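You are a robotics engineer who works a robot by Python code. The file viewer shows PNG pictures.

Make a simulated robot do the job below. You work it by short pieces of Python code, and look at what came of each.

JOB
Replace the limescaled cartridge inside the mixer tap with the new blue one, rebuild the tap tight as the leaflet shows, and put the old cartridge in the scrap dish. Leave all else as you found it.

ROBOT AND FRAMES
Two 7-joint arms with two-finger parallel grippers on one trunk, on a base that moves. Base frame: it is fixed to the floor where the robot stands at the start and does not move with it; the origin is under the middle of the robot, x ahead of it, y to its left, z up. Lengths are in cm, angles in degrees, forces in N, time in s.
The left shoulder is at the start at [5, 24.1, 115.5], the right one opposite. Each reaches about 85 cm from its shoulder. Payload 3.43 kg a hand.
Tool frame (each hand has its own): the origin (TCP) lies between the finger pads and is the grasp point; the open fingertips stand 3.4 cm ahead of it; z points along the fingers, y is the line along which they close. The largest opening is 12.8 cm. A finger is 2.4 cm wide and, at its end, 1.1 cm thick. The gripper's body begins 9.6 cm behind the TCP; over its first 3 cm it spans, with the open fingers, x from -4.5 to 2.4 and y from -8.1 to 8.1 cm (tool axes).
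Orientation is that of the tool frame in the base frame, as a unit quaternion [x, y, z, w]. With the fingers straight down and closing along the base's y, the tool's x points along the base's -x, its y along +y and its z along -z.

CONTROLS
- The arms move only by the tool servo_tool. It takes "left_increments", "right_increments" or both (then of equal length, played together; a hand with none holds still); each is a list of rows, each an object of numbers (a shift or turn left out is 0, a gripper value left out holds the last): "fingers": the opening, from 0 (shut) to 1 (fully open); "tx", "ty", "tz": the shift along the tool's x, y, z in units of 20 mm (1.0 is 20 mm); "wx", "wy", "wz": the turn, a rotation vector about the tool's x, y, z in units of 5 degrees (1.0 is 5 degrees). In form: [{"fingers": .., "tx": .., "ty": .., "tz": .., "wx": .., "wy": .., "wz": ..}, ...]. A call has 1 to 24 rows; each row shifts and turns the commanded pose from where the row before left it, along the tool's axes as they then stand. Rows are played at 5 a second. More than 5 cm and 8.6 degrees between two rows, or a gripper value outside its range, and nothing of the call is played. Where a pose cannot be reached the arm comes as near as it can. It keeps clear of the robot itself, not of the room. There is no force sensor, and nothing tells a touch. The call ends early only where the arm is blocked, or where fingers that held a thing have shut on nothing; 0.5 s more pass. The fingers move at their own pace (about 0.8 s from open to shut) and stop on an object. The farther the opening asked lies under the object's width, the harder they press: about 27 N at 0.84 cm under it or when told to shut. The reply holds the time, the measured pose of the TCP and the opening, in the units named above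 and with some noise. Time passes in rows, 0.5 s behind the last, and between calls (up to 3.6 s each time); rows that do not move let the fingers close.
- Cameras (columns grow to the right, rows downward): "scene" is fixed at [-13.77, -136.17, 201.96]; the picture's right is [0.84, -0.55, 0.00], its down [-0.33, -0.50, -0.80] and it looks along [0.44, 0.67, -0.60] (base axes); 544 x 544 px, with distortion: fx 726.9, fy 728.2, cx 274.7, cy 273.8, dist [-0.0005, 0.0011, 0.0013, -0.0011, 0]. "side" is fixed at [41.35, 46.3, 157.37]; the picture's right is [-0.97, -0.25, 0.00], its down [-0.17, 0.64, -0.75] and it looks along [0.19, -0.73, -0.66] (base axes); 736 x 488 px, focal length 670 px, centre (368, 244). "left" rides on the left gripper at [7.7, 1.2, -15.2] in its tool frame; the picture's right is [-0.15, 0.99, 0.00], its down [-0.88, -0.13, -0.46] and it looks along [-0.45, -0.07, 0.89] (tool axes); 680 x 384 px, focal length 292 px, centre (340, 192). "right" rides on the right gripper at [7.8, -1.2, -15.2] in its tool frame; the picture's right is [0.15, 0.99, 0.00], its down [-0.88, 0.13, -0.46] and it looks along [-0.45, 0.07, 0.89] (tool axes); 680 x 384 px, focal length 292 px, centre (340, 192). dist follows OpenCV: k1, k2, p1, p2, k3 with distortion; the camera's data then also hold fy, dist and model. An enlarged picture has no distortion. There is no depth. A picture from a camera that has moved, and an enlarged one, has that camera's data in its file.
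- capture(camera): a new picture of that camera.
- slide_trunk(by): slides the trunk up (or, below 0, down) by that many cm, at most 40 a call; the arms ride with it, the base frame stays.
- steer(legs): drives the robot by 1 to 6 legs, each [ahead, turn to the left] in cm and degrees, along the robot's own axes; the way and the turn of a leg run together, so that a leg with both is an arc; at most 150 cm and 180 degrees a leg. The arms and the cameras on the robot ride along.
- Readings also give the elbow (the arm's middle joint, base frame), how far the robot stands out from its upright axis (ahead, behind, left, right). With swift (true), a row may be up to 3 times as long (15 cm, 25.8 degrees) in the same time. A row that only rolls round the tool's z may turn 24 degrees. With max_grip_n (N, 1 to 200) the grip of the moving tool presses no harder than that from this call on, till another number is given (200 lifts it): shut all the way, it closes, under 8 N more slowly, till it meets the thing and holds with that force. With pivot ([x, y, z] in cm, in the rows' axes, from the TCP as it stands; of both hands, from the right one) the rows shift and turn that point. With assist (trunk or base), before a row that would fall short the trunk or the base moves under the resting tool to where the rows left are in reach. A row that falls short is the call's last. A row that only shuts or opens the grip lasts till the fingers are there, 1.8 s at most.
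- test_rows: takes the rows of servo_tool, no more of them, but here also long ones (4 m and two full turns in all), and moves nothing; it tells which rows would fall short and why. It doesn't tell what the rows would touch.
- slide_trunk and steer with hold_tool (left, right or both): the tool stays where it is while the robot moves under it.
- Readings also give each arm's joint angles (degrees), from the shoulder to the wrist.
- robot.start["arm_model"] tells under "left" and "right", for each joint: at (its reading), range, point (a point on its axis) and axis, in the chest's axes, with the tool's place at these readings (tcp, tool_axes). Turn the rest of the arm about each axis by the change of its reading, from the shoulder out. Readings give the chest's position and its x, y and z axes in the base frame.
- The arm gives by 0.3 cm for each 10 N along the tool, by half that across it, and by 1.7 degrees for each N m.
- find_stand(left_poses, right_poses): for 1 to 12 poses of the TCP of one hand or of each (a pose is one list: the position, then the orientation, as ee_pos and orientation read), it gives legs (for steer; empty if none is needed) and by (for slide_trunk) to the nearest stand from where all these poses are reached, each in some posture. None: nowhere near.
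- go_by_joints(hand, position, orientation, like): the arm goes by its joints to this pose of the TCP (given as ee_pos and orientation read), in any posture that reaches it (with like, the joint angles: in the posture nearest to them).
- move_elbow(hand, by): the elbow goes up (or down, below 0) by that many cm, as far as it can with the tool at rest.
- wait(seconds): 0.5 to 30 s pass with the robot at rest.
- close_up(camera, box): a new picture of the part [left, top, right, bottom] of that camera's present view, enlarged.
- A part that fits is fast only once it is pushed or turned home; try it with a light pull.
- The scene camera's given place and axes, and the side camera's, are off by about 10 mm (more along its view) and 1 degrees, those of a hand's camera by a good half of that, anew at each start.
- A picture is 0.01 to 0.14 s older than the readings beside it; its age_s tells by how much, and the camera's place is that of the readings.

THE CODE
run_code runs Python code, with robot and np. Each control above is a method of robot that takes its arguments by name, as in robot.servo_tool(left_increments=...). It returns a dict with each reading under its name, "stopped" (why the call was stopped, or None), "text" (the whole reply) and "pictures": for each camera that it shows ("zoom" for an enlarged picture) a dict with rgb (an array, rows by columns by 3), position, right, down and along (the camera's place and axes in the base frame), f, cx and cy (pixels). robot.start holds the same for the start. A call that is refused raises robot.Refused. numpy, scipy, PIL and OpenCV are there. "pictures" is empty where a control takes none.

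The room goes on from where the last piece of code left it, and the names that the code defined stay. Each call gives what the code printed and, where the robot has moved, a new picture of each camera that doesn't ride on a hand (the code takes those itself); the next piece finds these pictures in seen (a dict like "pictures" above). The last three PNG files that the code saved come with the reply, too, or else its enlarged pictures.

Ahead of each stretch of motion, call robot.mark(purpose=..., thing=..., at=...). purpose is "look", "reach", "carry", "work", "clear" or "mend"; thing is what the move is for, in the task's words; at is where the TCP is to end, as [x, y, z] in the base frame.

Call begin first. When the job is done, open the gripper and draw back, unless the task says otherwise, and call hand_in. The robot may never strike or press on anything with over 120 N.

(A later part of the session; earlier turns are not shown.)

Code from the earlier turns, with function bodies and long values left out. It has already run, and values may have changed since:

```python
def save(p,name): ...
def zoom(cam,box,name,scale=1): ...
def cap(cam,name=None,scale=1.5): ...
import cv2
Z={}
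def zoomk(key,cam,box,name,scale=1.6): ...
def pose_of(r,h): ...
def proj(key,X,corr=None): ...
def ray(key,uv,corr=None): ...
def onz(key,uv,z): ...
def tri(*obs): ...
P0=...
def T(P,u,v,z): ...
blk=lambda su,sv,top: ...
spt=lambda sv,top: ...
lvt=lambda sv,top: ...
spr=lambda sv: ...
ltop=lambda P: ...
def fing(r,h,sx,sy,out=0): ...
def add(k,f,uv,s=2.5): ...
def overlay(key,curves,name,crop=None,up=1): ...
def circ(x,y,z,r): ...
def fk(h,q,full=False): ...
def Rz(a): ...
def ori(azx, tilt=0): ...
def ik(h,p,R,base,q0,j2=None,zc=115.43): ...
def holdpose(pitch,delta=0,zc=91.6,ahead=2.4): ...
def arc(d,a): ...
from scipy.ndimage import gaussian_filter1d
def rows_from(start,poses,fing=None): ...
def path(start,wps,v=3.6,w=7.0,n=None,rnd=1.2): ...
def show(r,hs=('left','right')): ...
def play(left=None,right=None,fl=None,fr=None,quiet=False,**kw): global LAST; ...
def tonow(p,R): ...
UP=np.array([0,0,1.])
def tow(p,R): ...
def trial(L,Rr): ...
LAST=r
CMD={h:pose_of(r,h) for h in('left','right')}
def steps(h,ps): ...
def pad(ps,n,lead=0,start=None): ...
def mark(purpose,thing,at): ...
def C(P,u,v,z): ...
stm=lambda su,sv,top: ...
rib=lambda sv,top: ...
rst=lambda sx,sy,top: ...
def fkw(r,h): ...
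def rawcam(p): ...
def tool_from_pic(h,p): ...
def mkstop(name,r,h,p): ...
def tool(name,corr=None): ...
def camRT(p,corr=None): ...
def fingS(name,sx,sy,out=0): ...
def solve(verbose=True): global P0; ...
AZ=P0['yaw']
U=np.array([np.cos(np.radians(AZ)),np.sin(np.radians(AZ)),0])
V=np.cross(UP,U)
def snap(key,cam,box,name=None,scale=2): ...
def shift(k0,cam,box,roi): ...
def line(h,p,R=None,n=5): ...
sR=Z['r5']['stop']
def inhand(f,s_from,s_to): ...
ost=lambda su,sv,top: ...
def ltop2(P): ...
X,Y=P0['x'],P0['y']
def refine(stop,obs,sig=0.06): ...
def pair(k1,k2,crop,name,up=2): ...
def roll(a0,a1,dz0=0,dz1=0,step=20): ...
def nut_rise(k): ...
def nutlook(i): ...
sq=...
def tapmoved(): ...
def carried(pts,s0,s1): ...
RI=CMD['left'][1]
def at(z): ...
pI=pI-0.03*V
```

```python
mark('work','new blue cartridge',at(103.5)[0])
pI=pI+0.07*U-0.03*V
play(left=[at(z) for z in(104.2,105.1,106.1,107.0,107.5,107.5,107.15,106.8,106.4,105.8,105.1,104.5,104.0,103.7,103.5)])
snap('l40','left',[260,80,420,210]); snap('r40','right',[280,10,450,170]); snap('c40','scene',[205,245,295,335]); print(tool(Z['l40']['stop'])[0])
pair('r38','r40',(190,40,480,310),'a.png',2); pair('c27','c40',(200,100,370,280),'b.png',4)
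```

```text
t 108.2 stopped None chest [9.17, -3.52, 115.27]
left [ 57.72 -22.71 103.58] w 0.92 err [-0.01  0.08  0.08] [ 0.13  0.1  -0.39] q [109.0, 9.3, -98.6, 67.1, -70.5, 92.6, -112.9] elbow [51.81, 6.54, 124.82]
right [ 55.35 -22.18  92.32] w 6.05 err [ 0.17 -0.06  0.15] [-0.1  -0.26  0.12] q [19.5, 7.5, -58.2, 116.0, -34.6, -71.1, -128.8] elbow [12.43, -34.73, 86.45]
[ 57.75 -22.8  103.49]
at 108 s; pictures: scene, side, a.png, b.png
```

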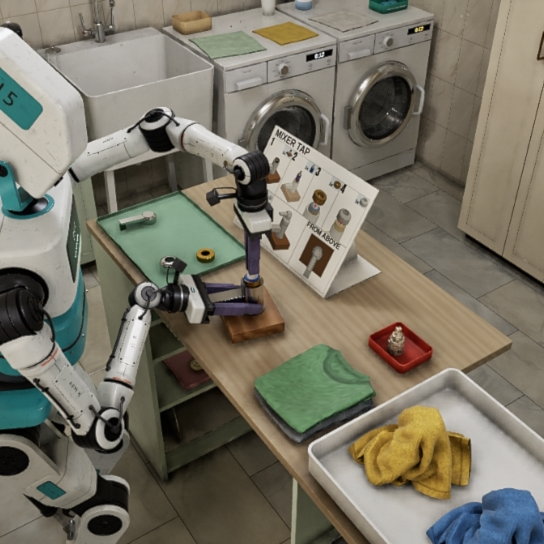

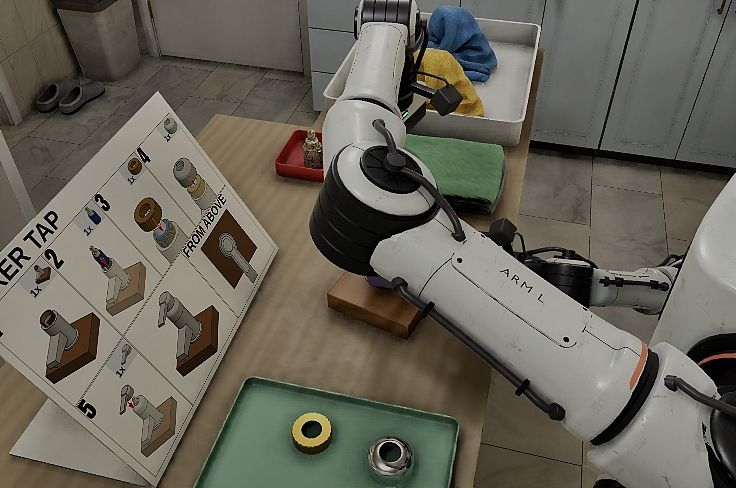

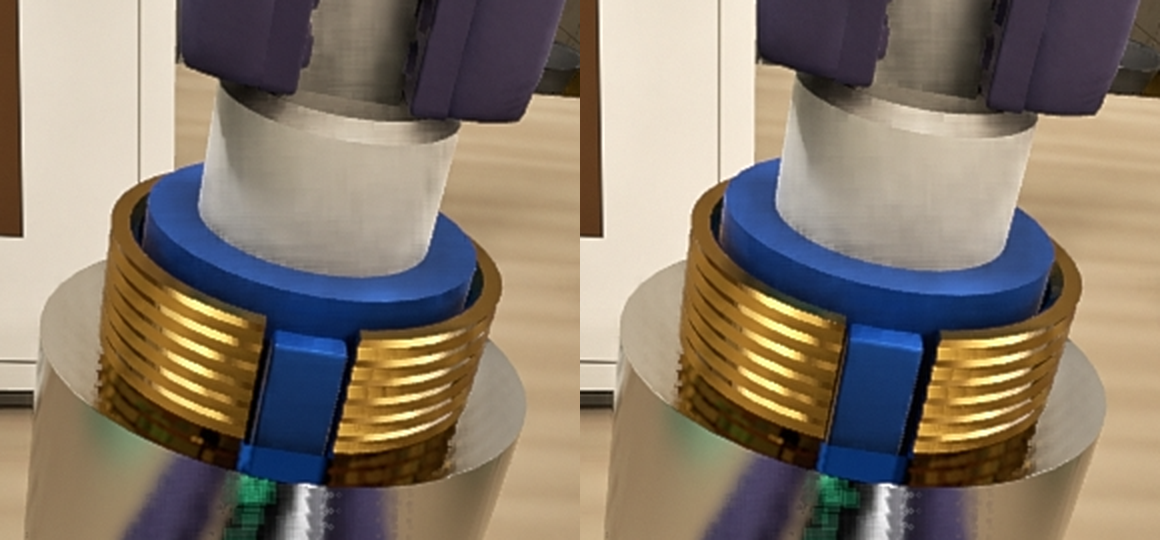

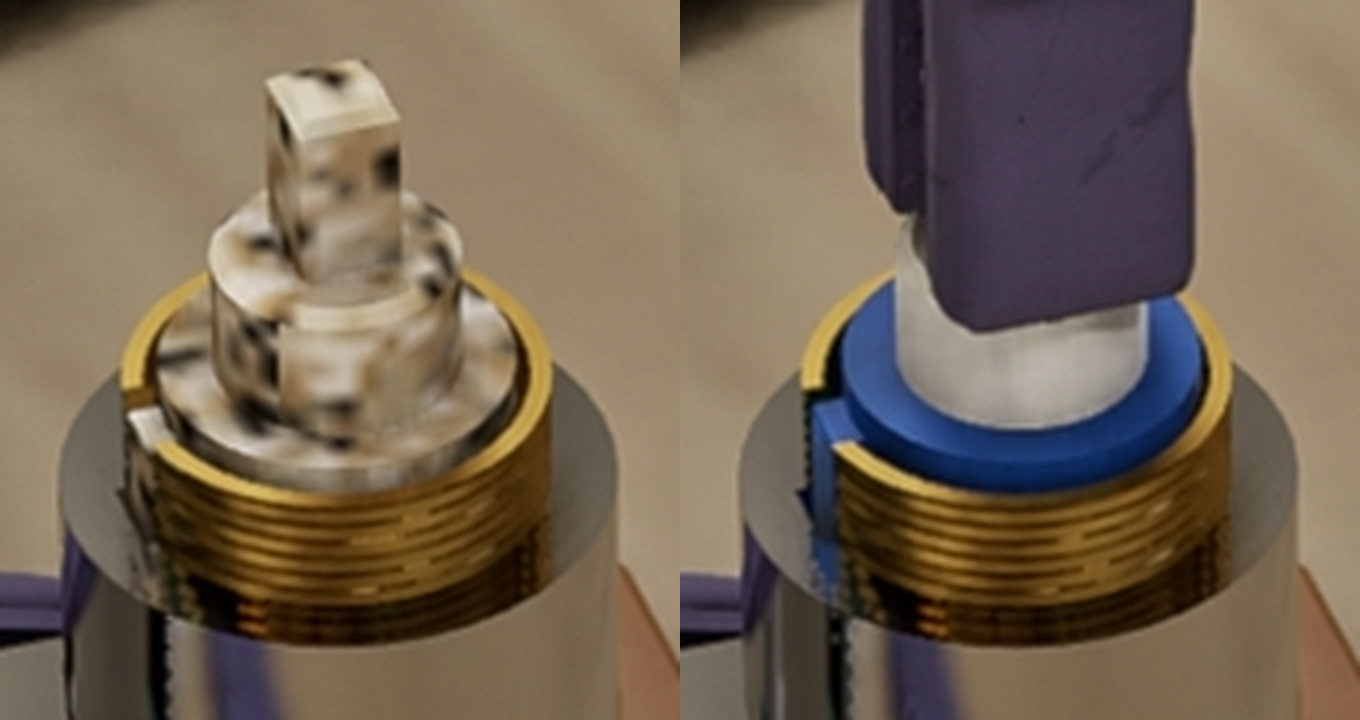

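```python
pI=pI+0.03*U+0.015*V
play(left=[at(z) for z in(103.3,103.0,102.75,102.55)])
snap('l41','left',[260,80,420,210]); snap('r41','right',[280,10,450,170]); snap('c41','scene',[205,245,295,335]); print(tool(Z['l41']['stop'])[0])
def gray(k): return cv2.cvtColor(np.asarray(Z[k]['rgb']).astype('uint8'),cv2.COLOR_RGB2GRAY).astype('float32')
def tmatch(k0,k1,roi,m=14):
    a=np.asarray(Z[k0]['rgb']).astype('float32'); b=np.asarray(Z[k1]['rgb']).astype('float32'); u=4
    t=cv2.resize(a[roi[1]:roi[3],roi[0]:roi[2]],None,fx=u,fy=u,interpolation=cv2.INTER_CUBIC)
    x0,y0=max(roi[0]-m,0),max(roi[1]-m,0)
    s=cv2.resize(b[y0:roi[3]+m,x0:roi[2]+m],None,fx=u,fy=u,interpolation=cv2.INTER_CUBIC)
    r=cv2.matchTemplate(s,t,cv2.TM_CCOEFF_NORMED); _,v,_,l=cv2.minMaxLoc(r); return (l[0]/u+x0-roi[0],l[1]/u+y0-roi[1],round(v,3))
print('pressed: neck',tmatch('r38','r41',(300,150,400,190)),'collar',tmatch('r38','r41',(215,200,310,270)),'finger',tmatch('r38','r41',(395,60,470,105)))
print('in hand',tmatch('l40','l41',(255,150,350,225)))
```

```text
t 109.2 stopped None chest [9.06, -3.53, 115.38]
left [ 57.67 -22.71 103.43] w 0.92 err [-0.02  0.09  0.88] [-0.14 -0.21 -0.39] q [109.0, 9.6, -98.6, 67.8, -70.9, 92.2, -112.4] elbow [51.66, 6.54, 125.23]
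right [ 55.35 -22.18  92.32] w 6.05 err [ 0.17 -0.06  0.15] [-0.1  -0.26  0.12] q [19.5, 7.6, -58.2, 115.9, -34.6, -70.9, -128.8] elbow [12.73, -34.51, 86.82]
[ 57.67 -22.78 103.45]
pressed: neck (-0.75, 1.0, 0.991) collar (0.25, 0.0, 0.991) finger (-0.75, 1.0, 0.988)
in hand (0.25, 0.25, 0.952)
at 109 s; pictures: scene, side, 282_zoom.png, 283_zoom.png, 284_zoom.png
```

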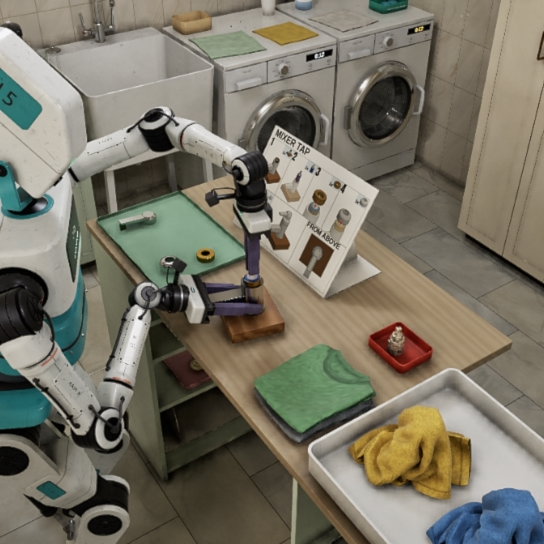

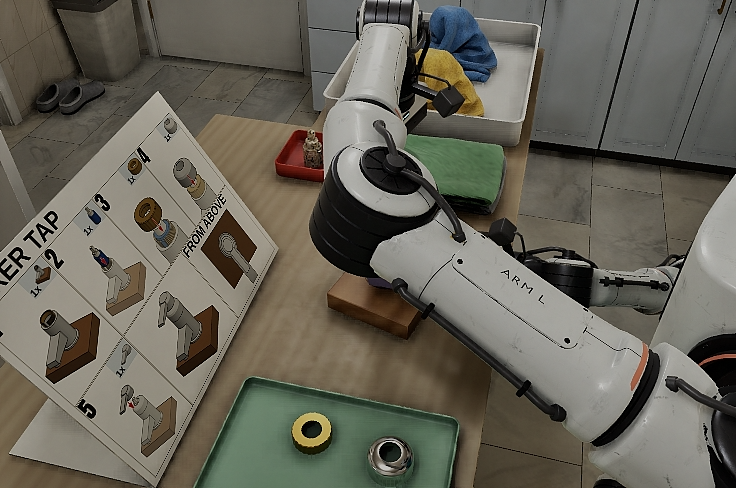

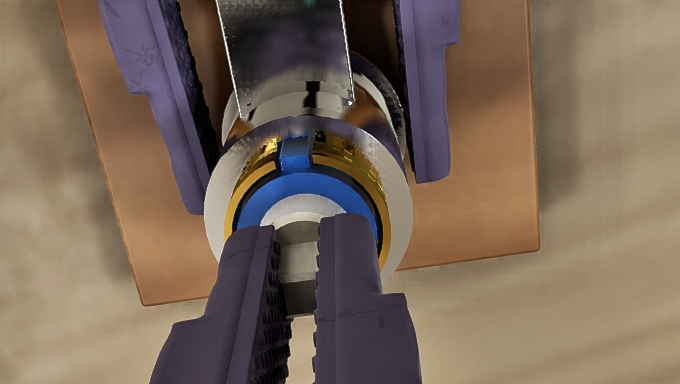

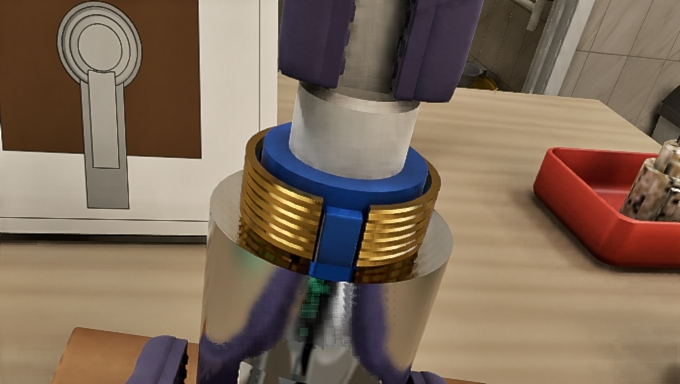

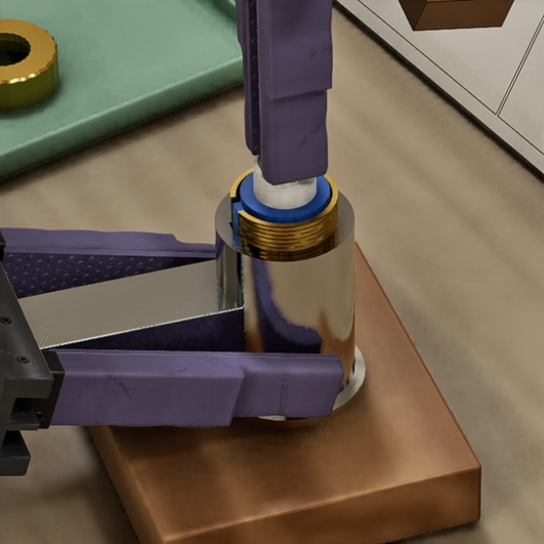

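```python
play(left=[at(z) for z in(102.9,103.25,103.45,103.52)])
snap('l42','left',[260,80,420,210]); snap('r42','right',[280,10,450,170]); snap('c42','scene',[205,245,295,335]); print(tool(Z['l42']['stop'])[0])
for k in('r39','r40','r41','r42'): print(k,'neck',tmatch('r38',k,(300,150,400,190)),'collar',tmatch('r38',k,(215,200,310,270)),'finger',tmatch('r38',k,(395,60,470,105)))
pair('r41','r42',(190,40,480,310),'a.png',2)
```

```text
t 110.2 stopped None chest [9.17, -3.52, 115.39]
left [ 57.71 -22.71 103.45] w 0.92 err [ 0.02  0.09 -0.07] [ 0.    0.   -0.39] q [109.0, 9.5, -98.5, 67.6, -70.8, 92.5, -112.5] elbow [51.66, 6.54, 125.23]
right [ 55.35 -22.18  92.32] w 6.05 err [ 0.17 -0.06  0.15] [-0.1  -0.26  0.12] q [19.5, 7.5, -58.2, 116.1, -34.7, -71.1, -128.8] elbow [12.49, -34.41, 86.3]
[ 57.72 -22.79 103.48]
r39 neck (1.75, -7.75, 0.992) collar (0.0, 0.0, 0.995) finger (1.75, -8.25, 0.757)
r40 neck (-1.0, -3.0, 0.99) collar (0.0, 0.0, 0.994) finger (-1.75, -3.25, 0.914)
r41 neck (-0.75, 1.0, 0.991) collar (0.25, 0.0, 0.991) finger (-0.75, 1.0, 0.988)
r42 neck (-1.0, -0.75, 0.994) collar (0.0, -0.25, 0.991) finger (-1.75, -0.5, 0.979)
at 110 s; pictures: scene, side, a.png
```

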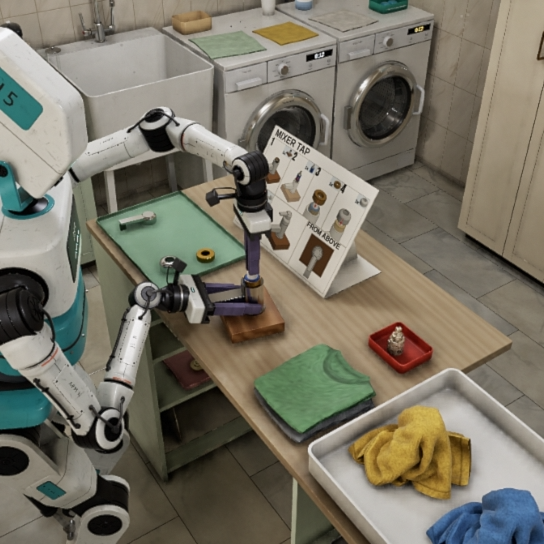

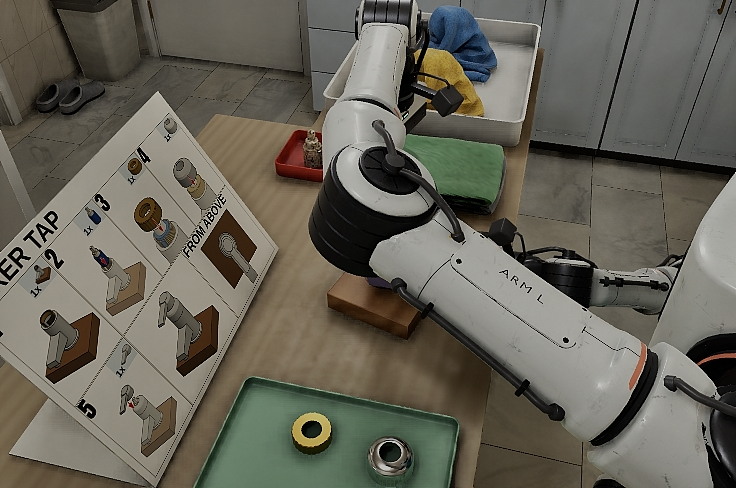

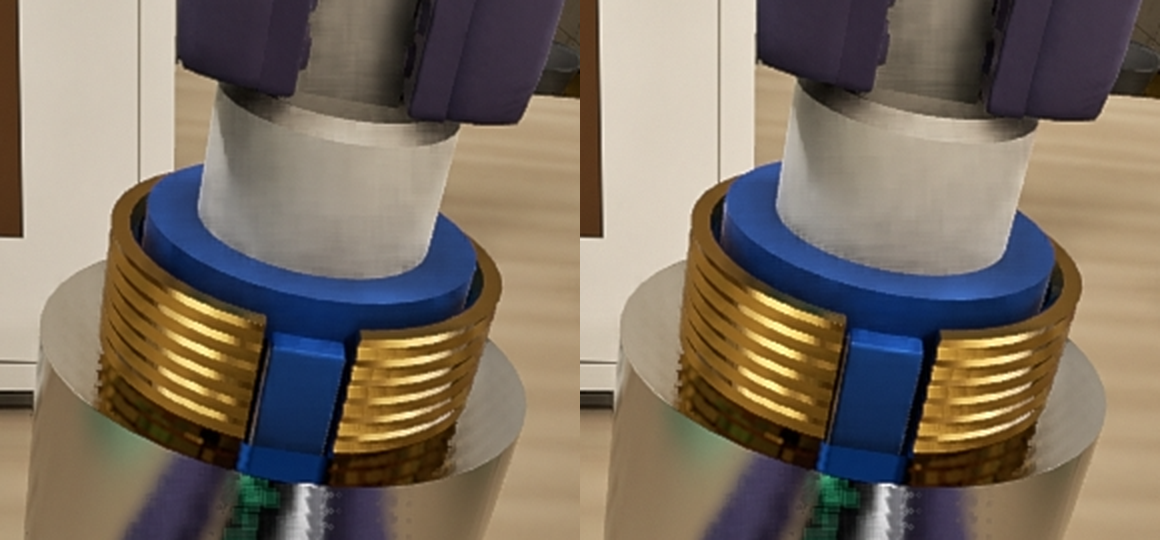

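```python
mark('clear','new blue cartridge',at(107.5)[0])
play(left=[at(103.44)],fl=6.4,quiet=True)
snap('r43','right',[280,10,450,170]); print('neck',tmatch('r38','r43',(300,150,400,190)))
def fitcircle(key,pts,z):
    Q=np.array([onz(key,uv,z)[:2] for uv in pts]); A=np.c_[2*Q,np.ones(len(Q))]; s=np.linalg.lstsq(A,(Q**2).sum(1),rcond=None)[0]
    return s[:2],np.sqrt(s[2]+s[0]**2+s[1]**2)
NUTQ=np.array([59.94,4.27,90.15]); NA=268
mark('reach','brass nut',NUTQ)
p0=CMD['left'][0]
pl_=path(CMD['left'],[(p0+UP*4,ori(AZ+6)),((59,-8,103.5),ori(AZ+50)),(NUTQ+UP*6.5,ori(NA-8)),(NUTQ+UP*2.2,ori(NA))],rnd=1.5,n=17)
print(steps('left',pl_))
t=robot.test_rows(left_increments=rows_from(CMD['left'],pl_))['text']; print(t)
if t.startswith('every'):
    play(left=pl_)
    snap('l44','left',[230,70,450,240]); print(tool(Z['l44']['stop'])[0])
    overlay('l44',[circ(*NUTQ[:2],88.2,2.33),circ(*NUTQ[:2],88.2,1.28)],'a.png',[350,150,950,700],1.5)
    snap('r44','right',[280,10,450,170]); snap('c44','scene',[205,245,295,335]); snap('s44','side',[340,195,430,277])
    pair('r27','r44',(190,0,480,310),'b.png',2); pair('s27','s44',(240,30,510,330),'c.png',2)
```

```text
neck (-1.5, 0.5, 0.921)
(np.float64(2.560588925146825), np.float64(7.329734669353698))
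every row is in reach
t 114.9 stopped None chest [9.21, -3.57, 115.54]
left [60.04  4.36 92.23] w 6.38 err [ 0.1   0.09 -0.12] [ 0.08  0.08 -0.11] q [113.3, 58.1, -118.0, 110.5, -81.2, 78.6, -18.5] elbow [49.92, 32.15, 121.53]
right [ 55.35 -22.18  92.32] w 6.05 err [ 0.17 -0.06  0.15] [-0.1  -0.26  0.12] q [19.5, 7.6, -58.2, 116.0, -34.7, -71.0, -128.8] elbow [12.8, -34.51, 86.77]
[60.06  4.39 92.33]
at 115 s; pictures: scene, side, a.png, b.png, c.png
```

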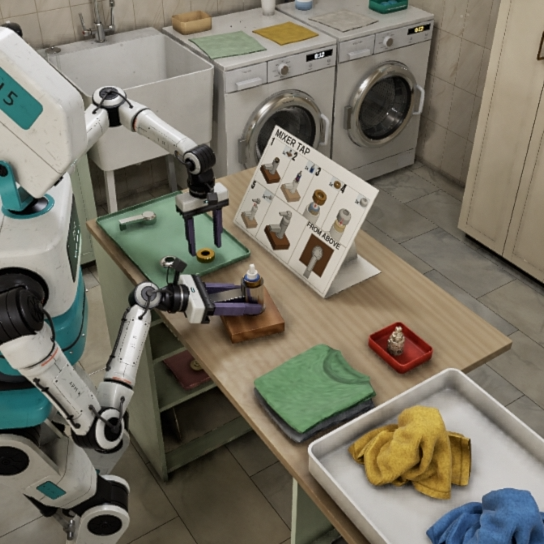

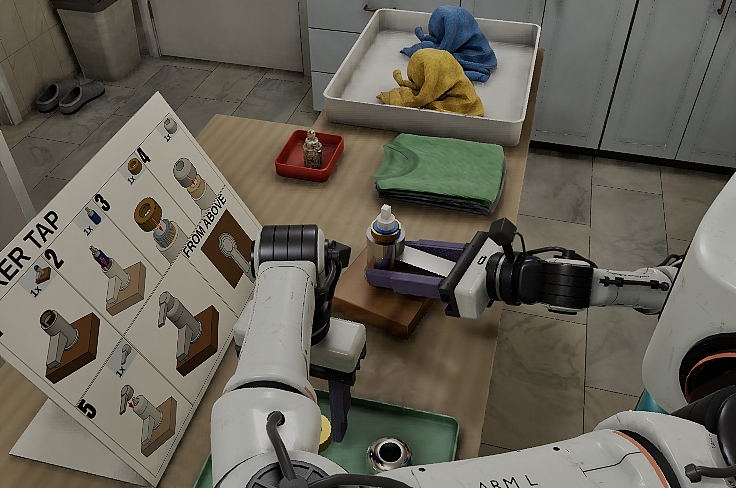

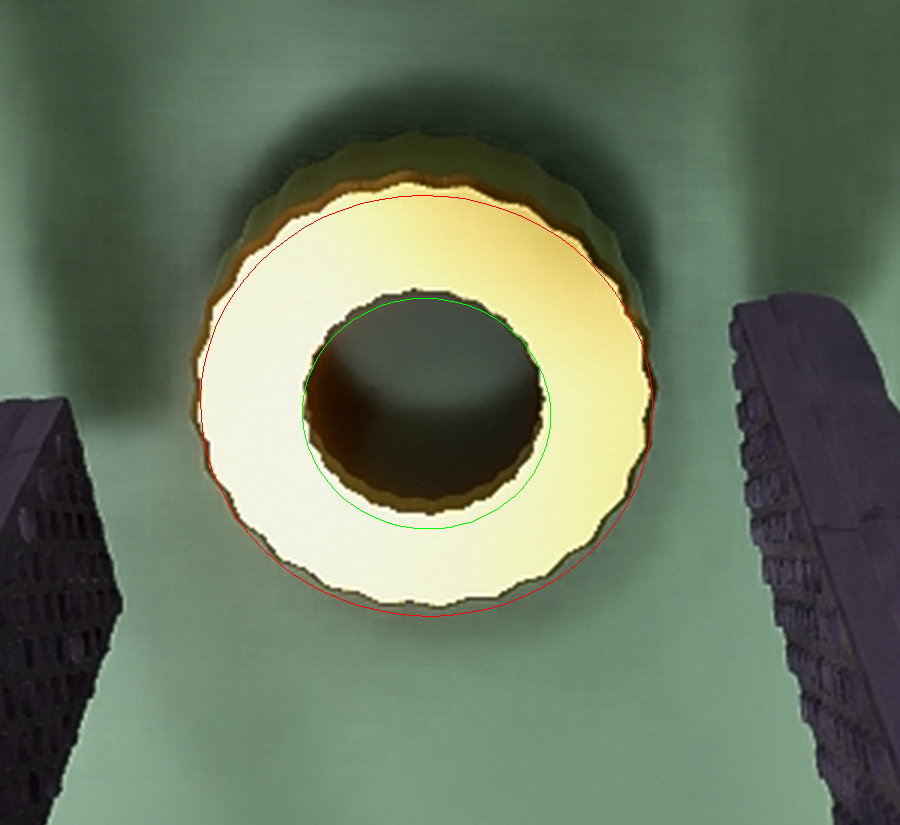

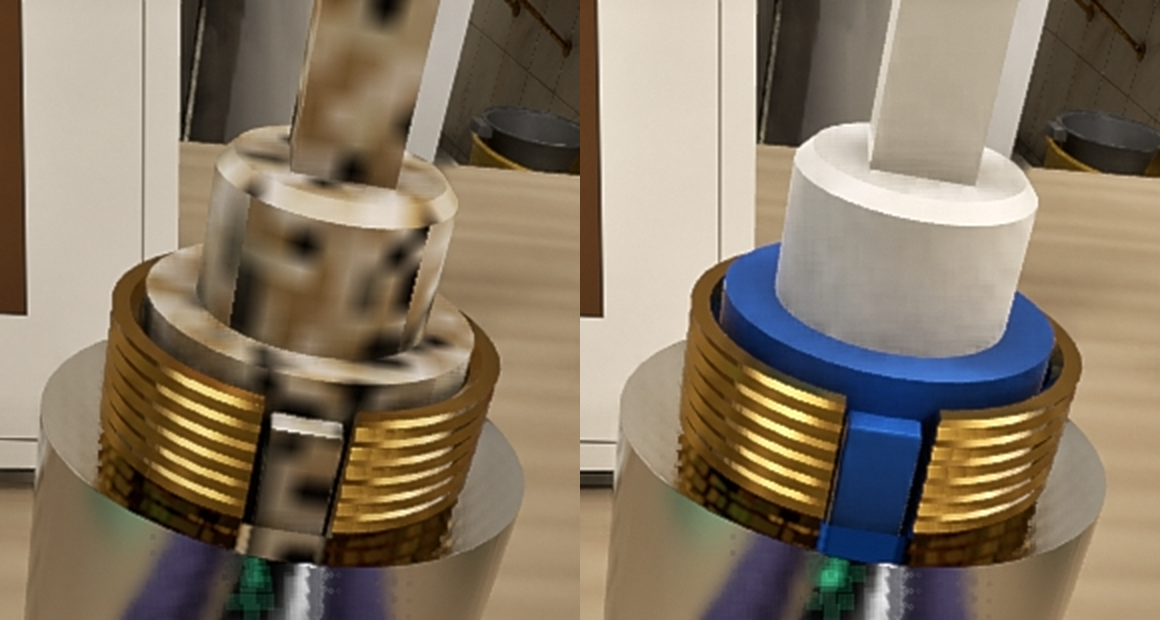

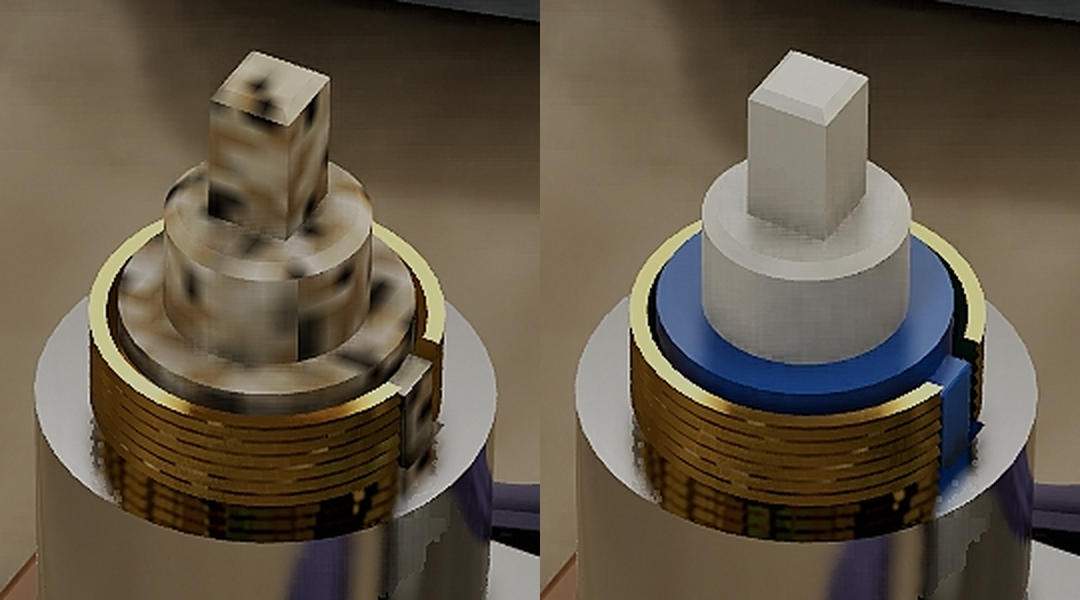

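```python
c,rad=fitcircle('l44',[(350+a/1.5,150+b/1.5) for a,b in[(417,290),(304,400),(545,402),(428,514),(335,322),(512,322),(515,478),(337,478)]],88.2); print(c,rad)
d=c-tool(Z['l44']['stop'])[0][:2]; print(d)
pn=CMD['left'][0]+[d[0],d[1],0]; pn[2]=90.15
ps=path(CMD['left'],[(pn,ori(NA))],n=4); ps+=[ps[-1]]
play(left=ps,fl=[6.4]*4+[0])
snap('l45','left',[230,70,450,240]); t45,R45=tool(Z['l45']['stop']); print(t45)
overlay('l45',[circ(*t45[:2],88.2,2.33),circ(*t45[:2],88.2,1.25)],'a.png',[350,150,950,700],1.5)
if 4.5<LAST['left_width']<5:
    NB=290
    mark('carry','brass nut',(X,Y,101.4))
    pl_=path(CMD['left'],[(pn+UP*6,ori(NA)),((58.6,-8,105),ori(280)),((X,Y,108.5),ori(NB)),((X,Y,104.6),ori(NB))],rnd=1.5,n=17)
    print([p for p,_ in pl_[-7:]])
    play(left=pl_)
    snap('l46','left',[230,70,450,240]); snap('r46','right',[200,0,520,250],'c.png',1.5); t46,R46=tool(Z['l46']['stop']); print(t46)
    overlay('l46',[circ(X,Y,t46[2]-(t45[2]-88.2),2.33),circ(X,Y,t46[2]-(t45[2]-88.2),1.25),circ(X,Y,97.15,2.7),[ost(a,b,1)(P0) for a,b in sq]],'b.png',[350,150,950,700],1.5)
```

```text
[59.93  4.13] 1.2469701871690047
[-0.13 -0.26]
t 117.0 stopped None chest [9.21, -3.57, 115.54]
left [59.74  4.2  90.28] w 4.83 err [-0.07  0.19  0.13] [-0.08 -0.08 -0.11] q [110.6, 57.7, -118.7, 110.9, -83.6, 75.9, -17.4] elbow [50.07, 31.64, 120.92]
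right [ 55.35 -22.18  92.32] w 6.05 err [ 0.17 -0.06  0.15] [-0.1  -0.26  0.12] q [19.5, 7.6, -58.2, 116.0, -34.7, -71.0, -128.7] elbow [12.8, -34.51, 86.77]
[59.82  4.13 90.28]
[array([ 58.19, -14.28, 106.49]), array([ 58.01, -17.01, 107.13]), array([ 57.83, -19.74, 107.78]), array([ 57.67, -22.06, 107.89]), array([ 57.63, -22.74, 106.47]), array([ 57.63, -22.79, 105.13]), array([ 57.63, -22.79, 104.6 ])]
t 120.7 stopped None chest [9.06, -3.53, 115.63]
left [ 57.76 -22.89 104.53] w 4.83 err [ 0.13 -0.1  -0.07] [ 0.19 -0.13 -0.05] q [114.7, 8.0, -106.7, 66.8, -62.6, 88.7, 9.8] elbow [50.44, 6.46, 127.56]
right [ 55.35 -22.17  92.32] w 6.05 err [ 0.17 -0.05  0.15] [-0.1  -0.26  0.12] q [19.4, 7.6, -58.3, 115.9, -34.8, -70.9, -128.6] elbow [12.82, -34.42, 86.92]
[ 57.65 -22.82 104.54]
at 121 s; pictures: scene, side, a.png, c.png, b.png
```

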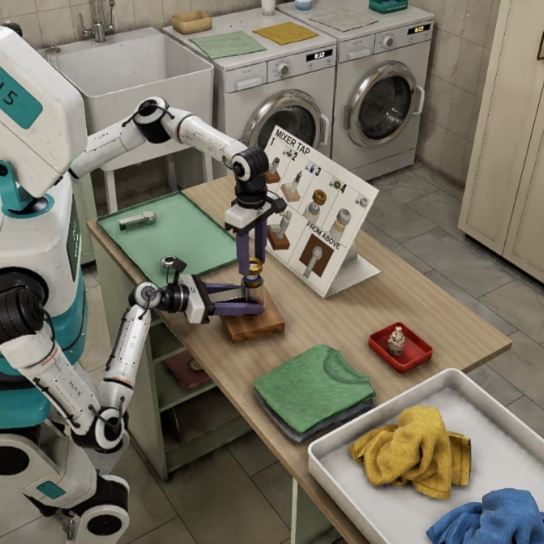

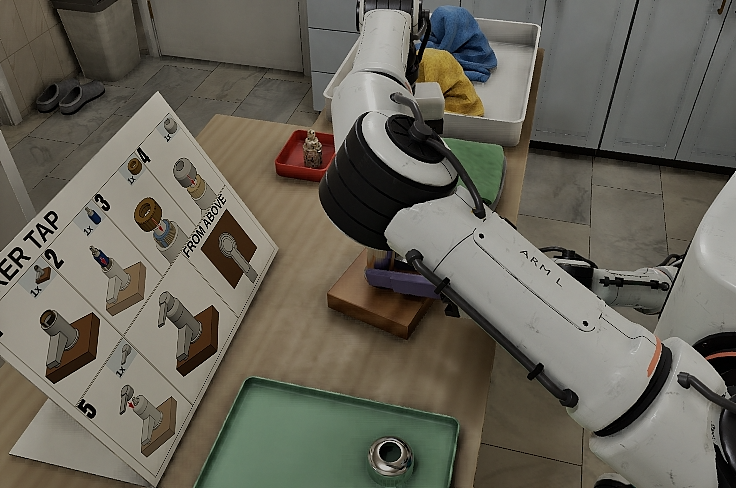

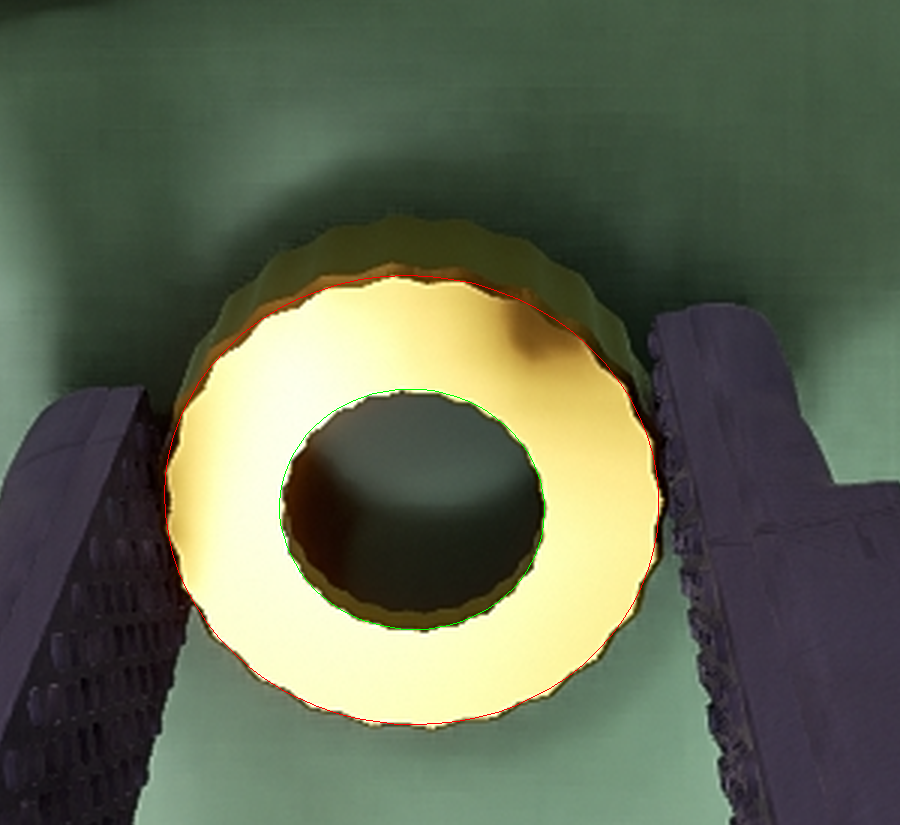

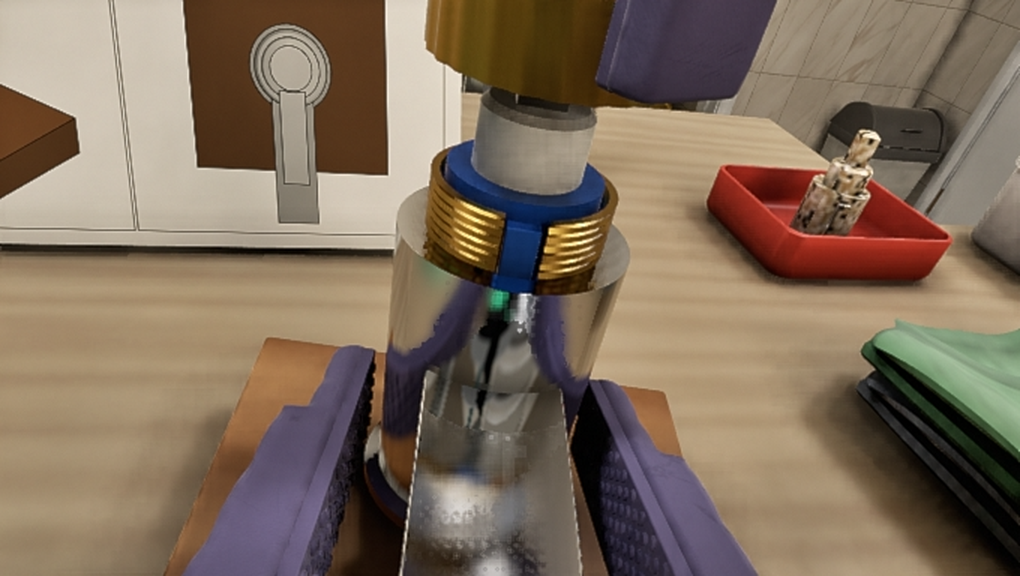

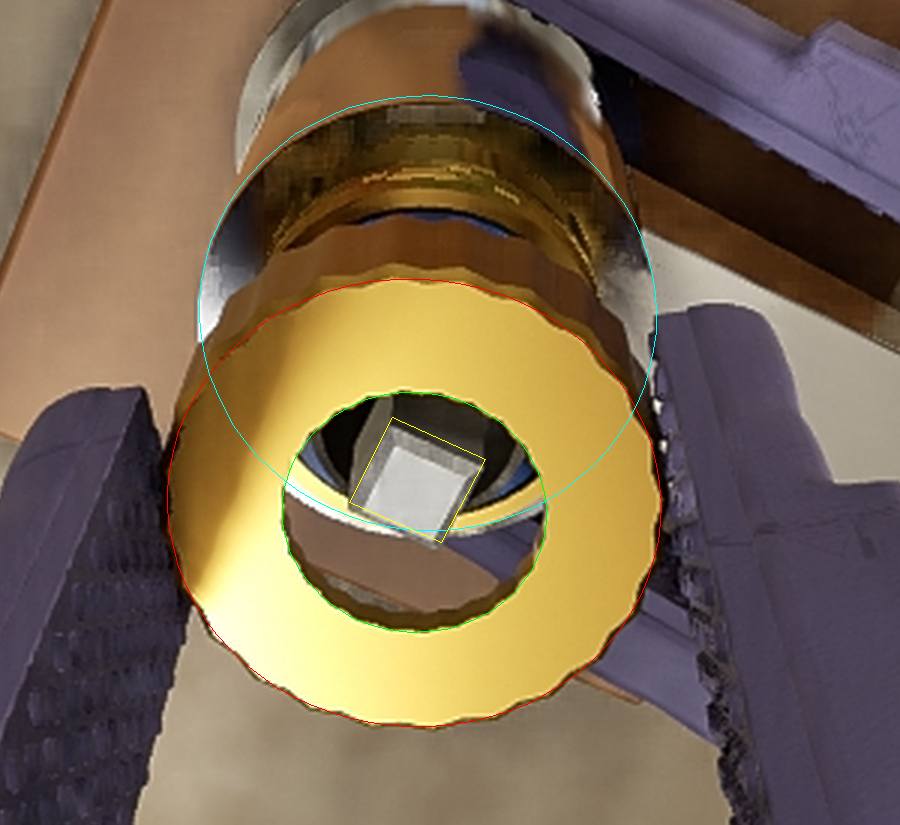

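```python
pI=CMD['left'][0]+[0.0,0.05,0]; RI=ori(NB)
play(left=[at(z) for z in(104.2,103.6,103.0,102.5,102.1,101.8,101.55,101.38)])
snap('l47','left',[230,70,450,240]); snap('r47','right',[280,10,450,170]); Z['r47']['stop']=sR; print(tool(Z['l47']['stop'])[0])
overlay('r47',[circ(X,Y,99.45,2.33),circ(X,Y,99.85,1.2),circ(X,Y,97.15,2.7)],'b.png',[380,80,980,620],1.4)
```

```text
t 122.4 stopped None chest [9.05, -3.55, 115.63]
left [ 57.68 -22.76 101.72] w 4.83 err [ 0.05 -0.02  0.34] [-0.16 -0.03 -0.05] q [112.5, 8.9, -107.8, 69.5, -64.3, 85.4, 11.0] elbow [51.15, 6.69, 126.89]
right [ 55.35 -22.17  92.32] w 6.05 err [ 0.17 -0.05  0.15] [-0.1  -0.26  0.12] q [19.4, 7.6, -58.3, 115.9, -34.8, -70.9, -128.6] elbow [12.82, -34.42, 86.92]
[ 57.61 -22.8  101.7 ]
at 122 s; pictures: scene, side, b.png
```

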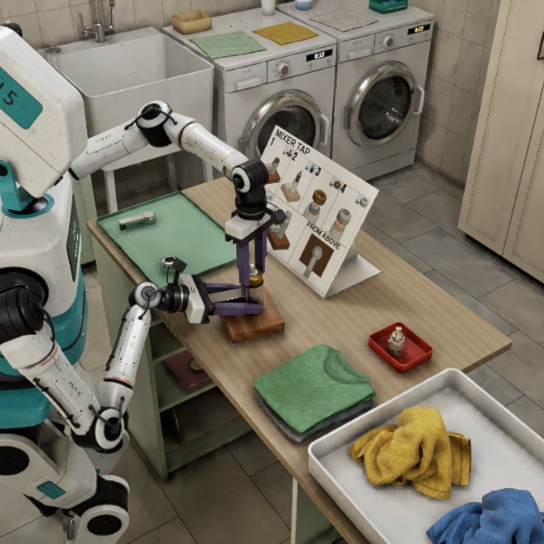

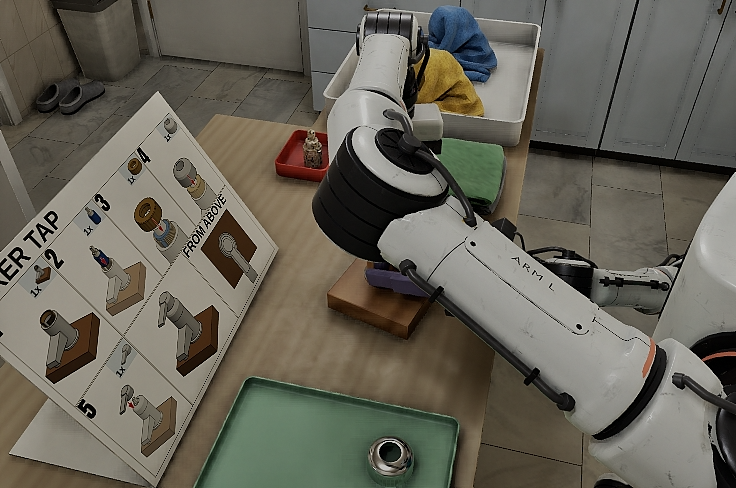

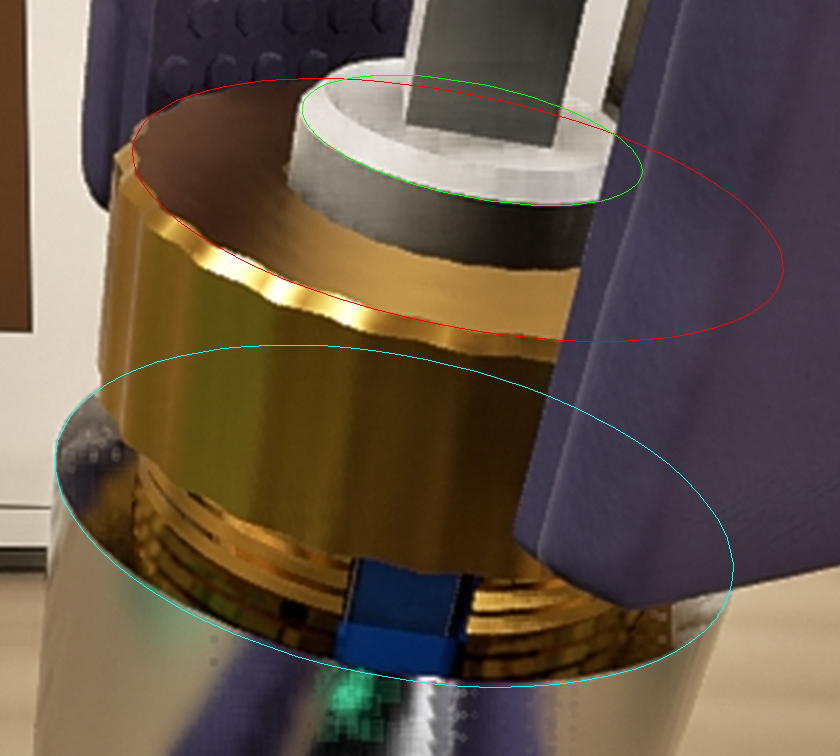

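```python
mark('work','brass nut',(X,Y,101.0))
play(left=roll(NB,115,0.0,0.04,step=17)); DONE=NB-115; TURN=1080-DONE
nutlook(48)
print('in hand',tmatch('l47','l48',(250,275,370,335),6))
```

```text
t 125.2 stopped None chest [9.18, -3.55, 115.37]
left [ 57.67 -22.72 101.57] w 4.83 err [0.04 0.02 0.15] [ 0.06  0.1  -0.25] q [104.4, 10.5, -94.4, 69.5, -76.0, 93.4, -161.3] elbow [52.68, 6.45, 122.93]
right [ 55.35 -22.17  92.32] w 6.05 err [ 0.17 -0.05  0.15] [-0.1  -0.26  0.12] q [19.5, 7.5, -58.2, 116.0, -34.6, -71.0, -128.8] elbow [12.82, -34.4, 86.38]
905 [ 57.6  -22.7  101.56] [ 57.63 -22.74 101.42]
block shift px side (array([-1.58,  1.51], dtype=float32), 0.874) block shift px scene (array([-0.76, -0.37], dtype=float32), 0.974) 
in hand (0.5, 0.0, 0.778)
at 125 s; pictures: scene, side, b.png
```

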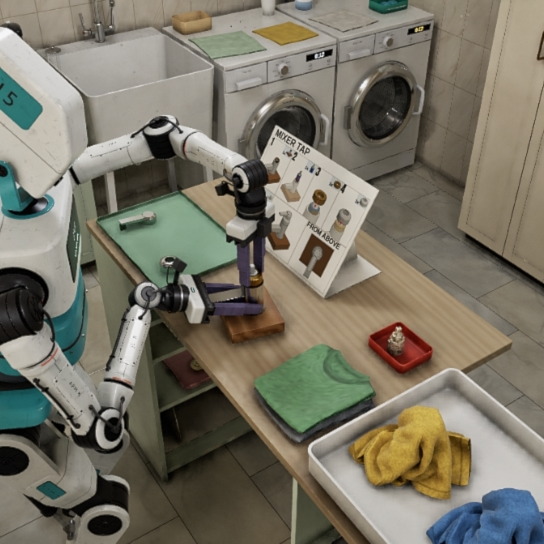

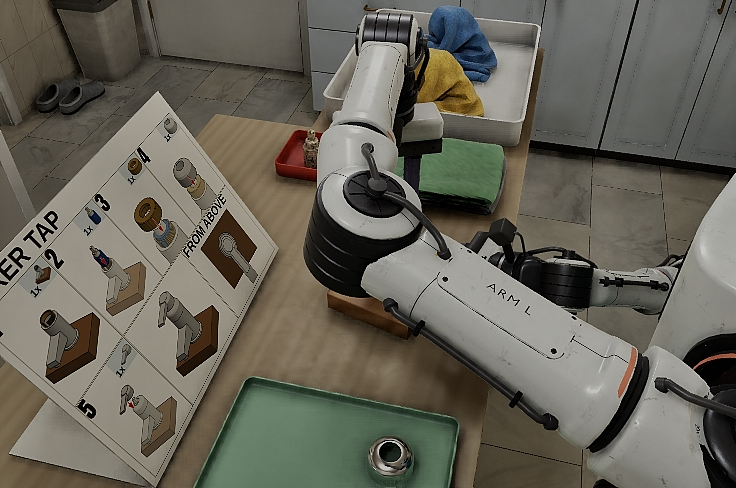

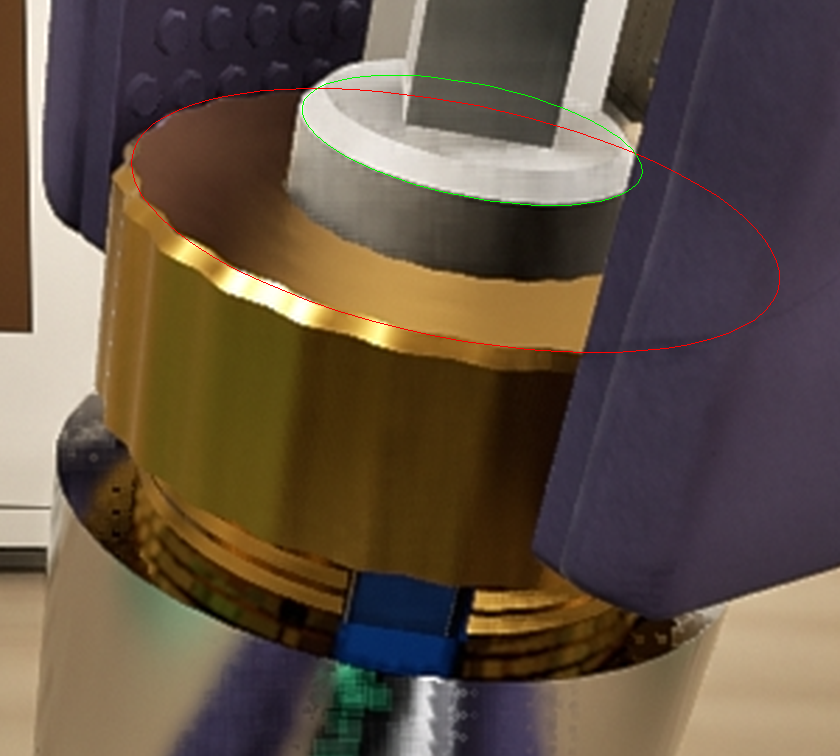

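```python
for i in(49,50):
    ps=[CMD['left']]+roll(115 if i==49 else 114,449,-0.12 if i==49 else 0.03,0,step=23.5); ps+=[ps[-1]]
    play(left=ps,fl=[6.2]*(len(ps)-1)+[0],quiet=True)
    if LAST['stopped'] or not 4.5<LAST['left_width']<5: show(LAST); break
    play(left=roll(449,114,-0.1,-0.07,step=21.5)); DONE+=335; TURN=1080-DONE
    nutlook(i)
    if LAST['stopped']: break
```

```text
t 134.2 stopped None chest [9.15, -3.54, 115.52]
left [ 57.61 -22.62 101.18] w 4.83 err [-0.02  0.12  0.05] [ 0.35 -0.09 -0.17] q [103.3, 10.4, -93.5, 69.6, -77.4, 93.9, -162.0] elbow [52.47, 6.59, 122.72]
right [ 55.35 -22.17  92.32] w 6.05 err [ 0.17 -0.05  0.15] [-0.1  -0.26  0.12] q [19.4, 7.6, -58.3, 115.9, -34.8, -70.8, -128.6] elbow [12.96, -34.33, 86.63]
570 [ 57.57 -22.66 101.24] [ 57.63 -22.74 101.13]
block shift px side (array([-4.57,  1.01], dtype=float32), 0.82) block shift px scene (array([-0.74, -0.36], dtype=float32), 0.973) 
t 143.1 stopped None chest [9.15, -3.58, 115.41]
left [ 57.68 -22.74 101.14] w 4.83 err [ 0.05 -0.    0.15] [ 0.12  0.19 -0.33] q [103.1, 10.6, -93.3, 69.6, -77.5, 93.8, -162.2] elbow [52.54, 6.65, 122.18]
right [ 55.35 -22.17  92.32] w 6.05 err [ 0.17 -0.05  0.15] [-0.1  -0.26  0.12] q [19.5, 7.5, -58.2, 116.0, -34.7, -71.0, -128.8] elbow [13.08, -34.72, 86.52]
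235 [ 57.63 -22.77 101.09] [ 57.63 -22.74 100.99]
block shift px side (array([-17.73,  -4.27], dtype=float32), 0.785) block shift px scene (array([-0.77, -0.35], dtype=float32), 0.971)
at 143 s; pictures: scene, side, b.png
```

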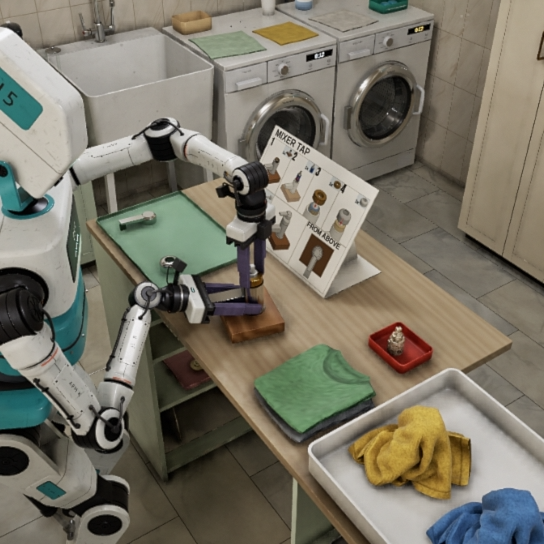

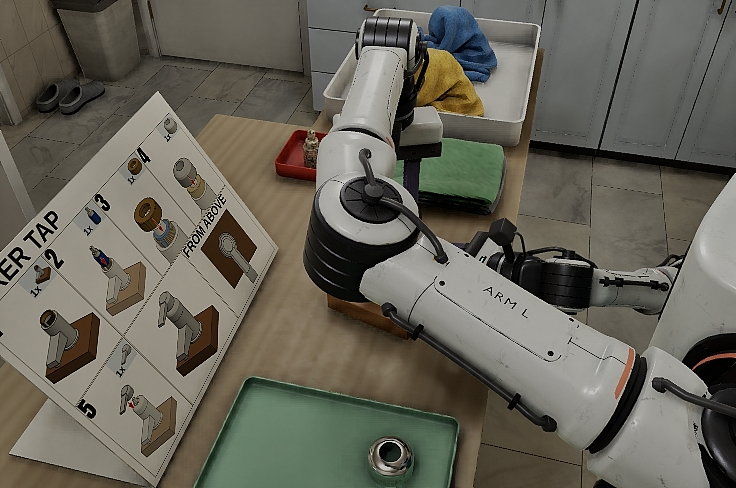

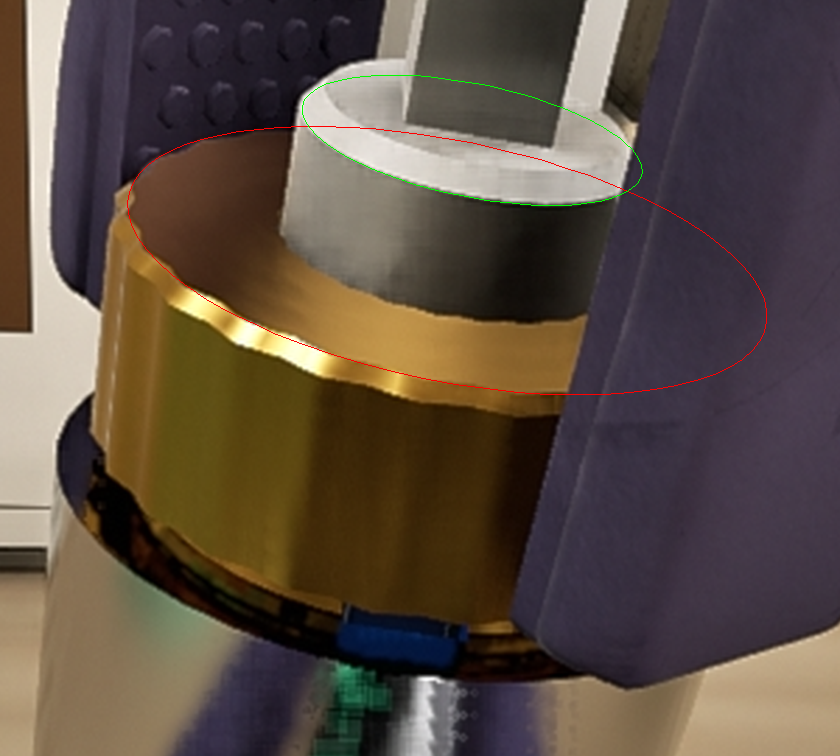

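```python
ps=[CMD['left']]+roll(114,449,0.04,0,step=23.5); ps+=[ps[-1]]
play(left=ps,fl=[6.2]*(len(ps)-1)+[0])
snap('l51','left',[230,70,450,240])
ps=roll(449,230,-0.08,-0.05,step=21); p0=ps[-1][0]; ps+=[(p0,ori(a)) for a in(224,219,214)]
play(left=ps); ANOW=214; DONE+=449-214; TURN=1080-DONE
nutlook(52)
def flute_phase(k):
    """turn of the nut in the fingers, from the flutes on its far edge (modulo one flute)"""
    t,R=tool(Z[k]['stop']); img=np.asarray(Z[k]['rgb']).astype('float32')
    an=np.radians(np.arange(125,235,1.0)); rr=np.arange(2.15,2.65,0.01); e=[]
    for a in an:
        Pp=t+(R@np.stack([rr*np.cos(a),rr*np.sin(a),0*rr+1.95])).T; uv=(proj(k,Pp)/2-0.5).astype('float32')
        v=cv2.remap(img,uv[:,0][None],uv[:,1][None],cv2.INTER_CUBIC)[0]; s=v[:,2]/(v.sum(1)+1); g=np.gradient(gaussian_filter1d(s,2)); e.append(rr[g.argmax()])
    e=np.array(e); e-=np.polyval(np.polyfit(an,e,3),an); e=np.clip(e,-.05,.05)
    out={m:(e*np.exp(-1j*m*an)).mean() for m in(24,)}
    return {m:(round(float(np.degrees(np.angle(c))/m),1),round(float(abs(c)),4)) for m,c in out.items()}
print([flute_phase(k) for k in('l14','l15','l16','l17','l51','l52')])
pair('l51','l52',(210,120,430,340),'c.png',3); pair('r11','r52',(190,40,480,310),'a.png',2)
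```

```text
t 148.4 stopped None chest [9.24, -3.59, 115.5]
left [ 57.63 -22.6  101.11] w 4.75 err [0.   0.14 0.08] [ 0.16 -0.33  0.03] q [123.8, 2.5, -129.0, 69.9, -43.8, 73.8, 162.4] elbow [47.87, 4.78, 131.74]
right [ 55.35 -22.17  92.32] w 6.05 err [ 0.17 -0.05  0.15] [-0.1  -0.26  0.12] q [19.4, 7.6, -58.2, 115.9, -34.8, -70.9, -128.6] elbow [12.55, -34.54, 86.71]
t 151.8 stopped None chest [9.23, -3.62, 115.45]
left [ 57.62 -22.89 100.87] w 4.74 err [-0.01 -0.15 -0.03] [-0.14  0.08 -0.03] q [107.1, 10.2, -100.1, 69.9, -71.7, 89.4, -62.8] elbow [52.3, 6.62, 124.19]
right [ 55.35 -22.17  92.32] w 6.05 err [ 0.17 -0.05  0.15] [-0.1  -0.26  0.12] q [19.5, 7.5, -58.3, 115.9, -34.7, -71.0, -128.7] elbow [12.55, -34.54, 86.71]
0 [ 57.64 -22.82 100.89] [ 57.63 -22.74 100.9 ]
block shift px side (array([0.47, 1.29], dtype=float32), 0.983) block shift px scene (array([-0.59, -0.38], dtype=float32), 0.976) 
[{24: (-1.4, 0.0099)}, {24: (5.3, 0.0015)}, {24: (4.9, 0.0023)}, {24: (6.6, 0.0028)}, {24: (-4.8, 0.013)}, {24: (-5.4, 0.0125)}]
at 152 s; pictures: scene, side, b.png, c.png, a.png
```

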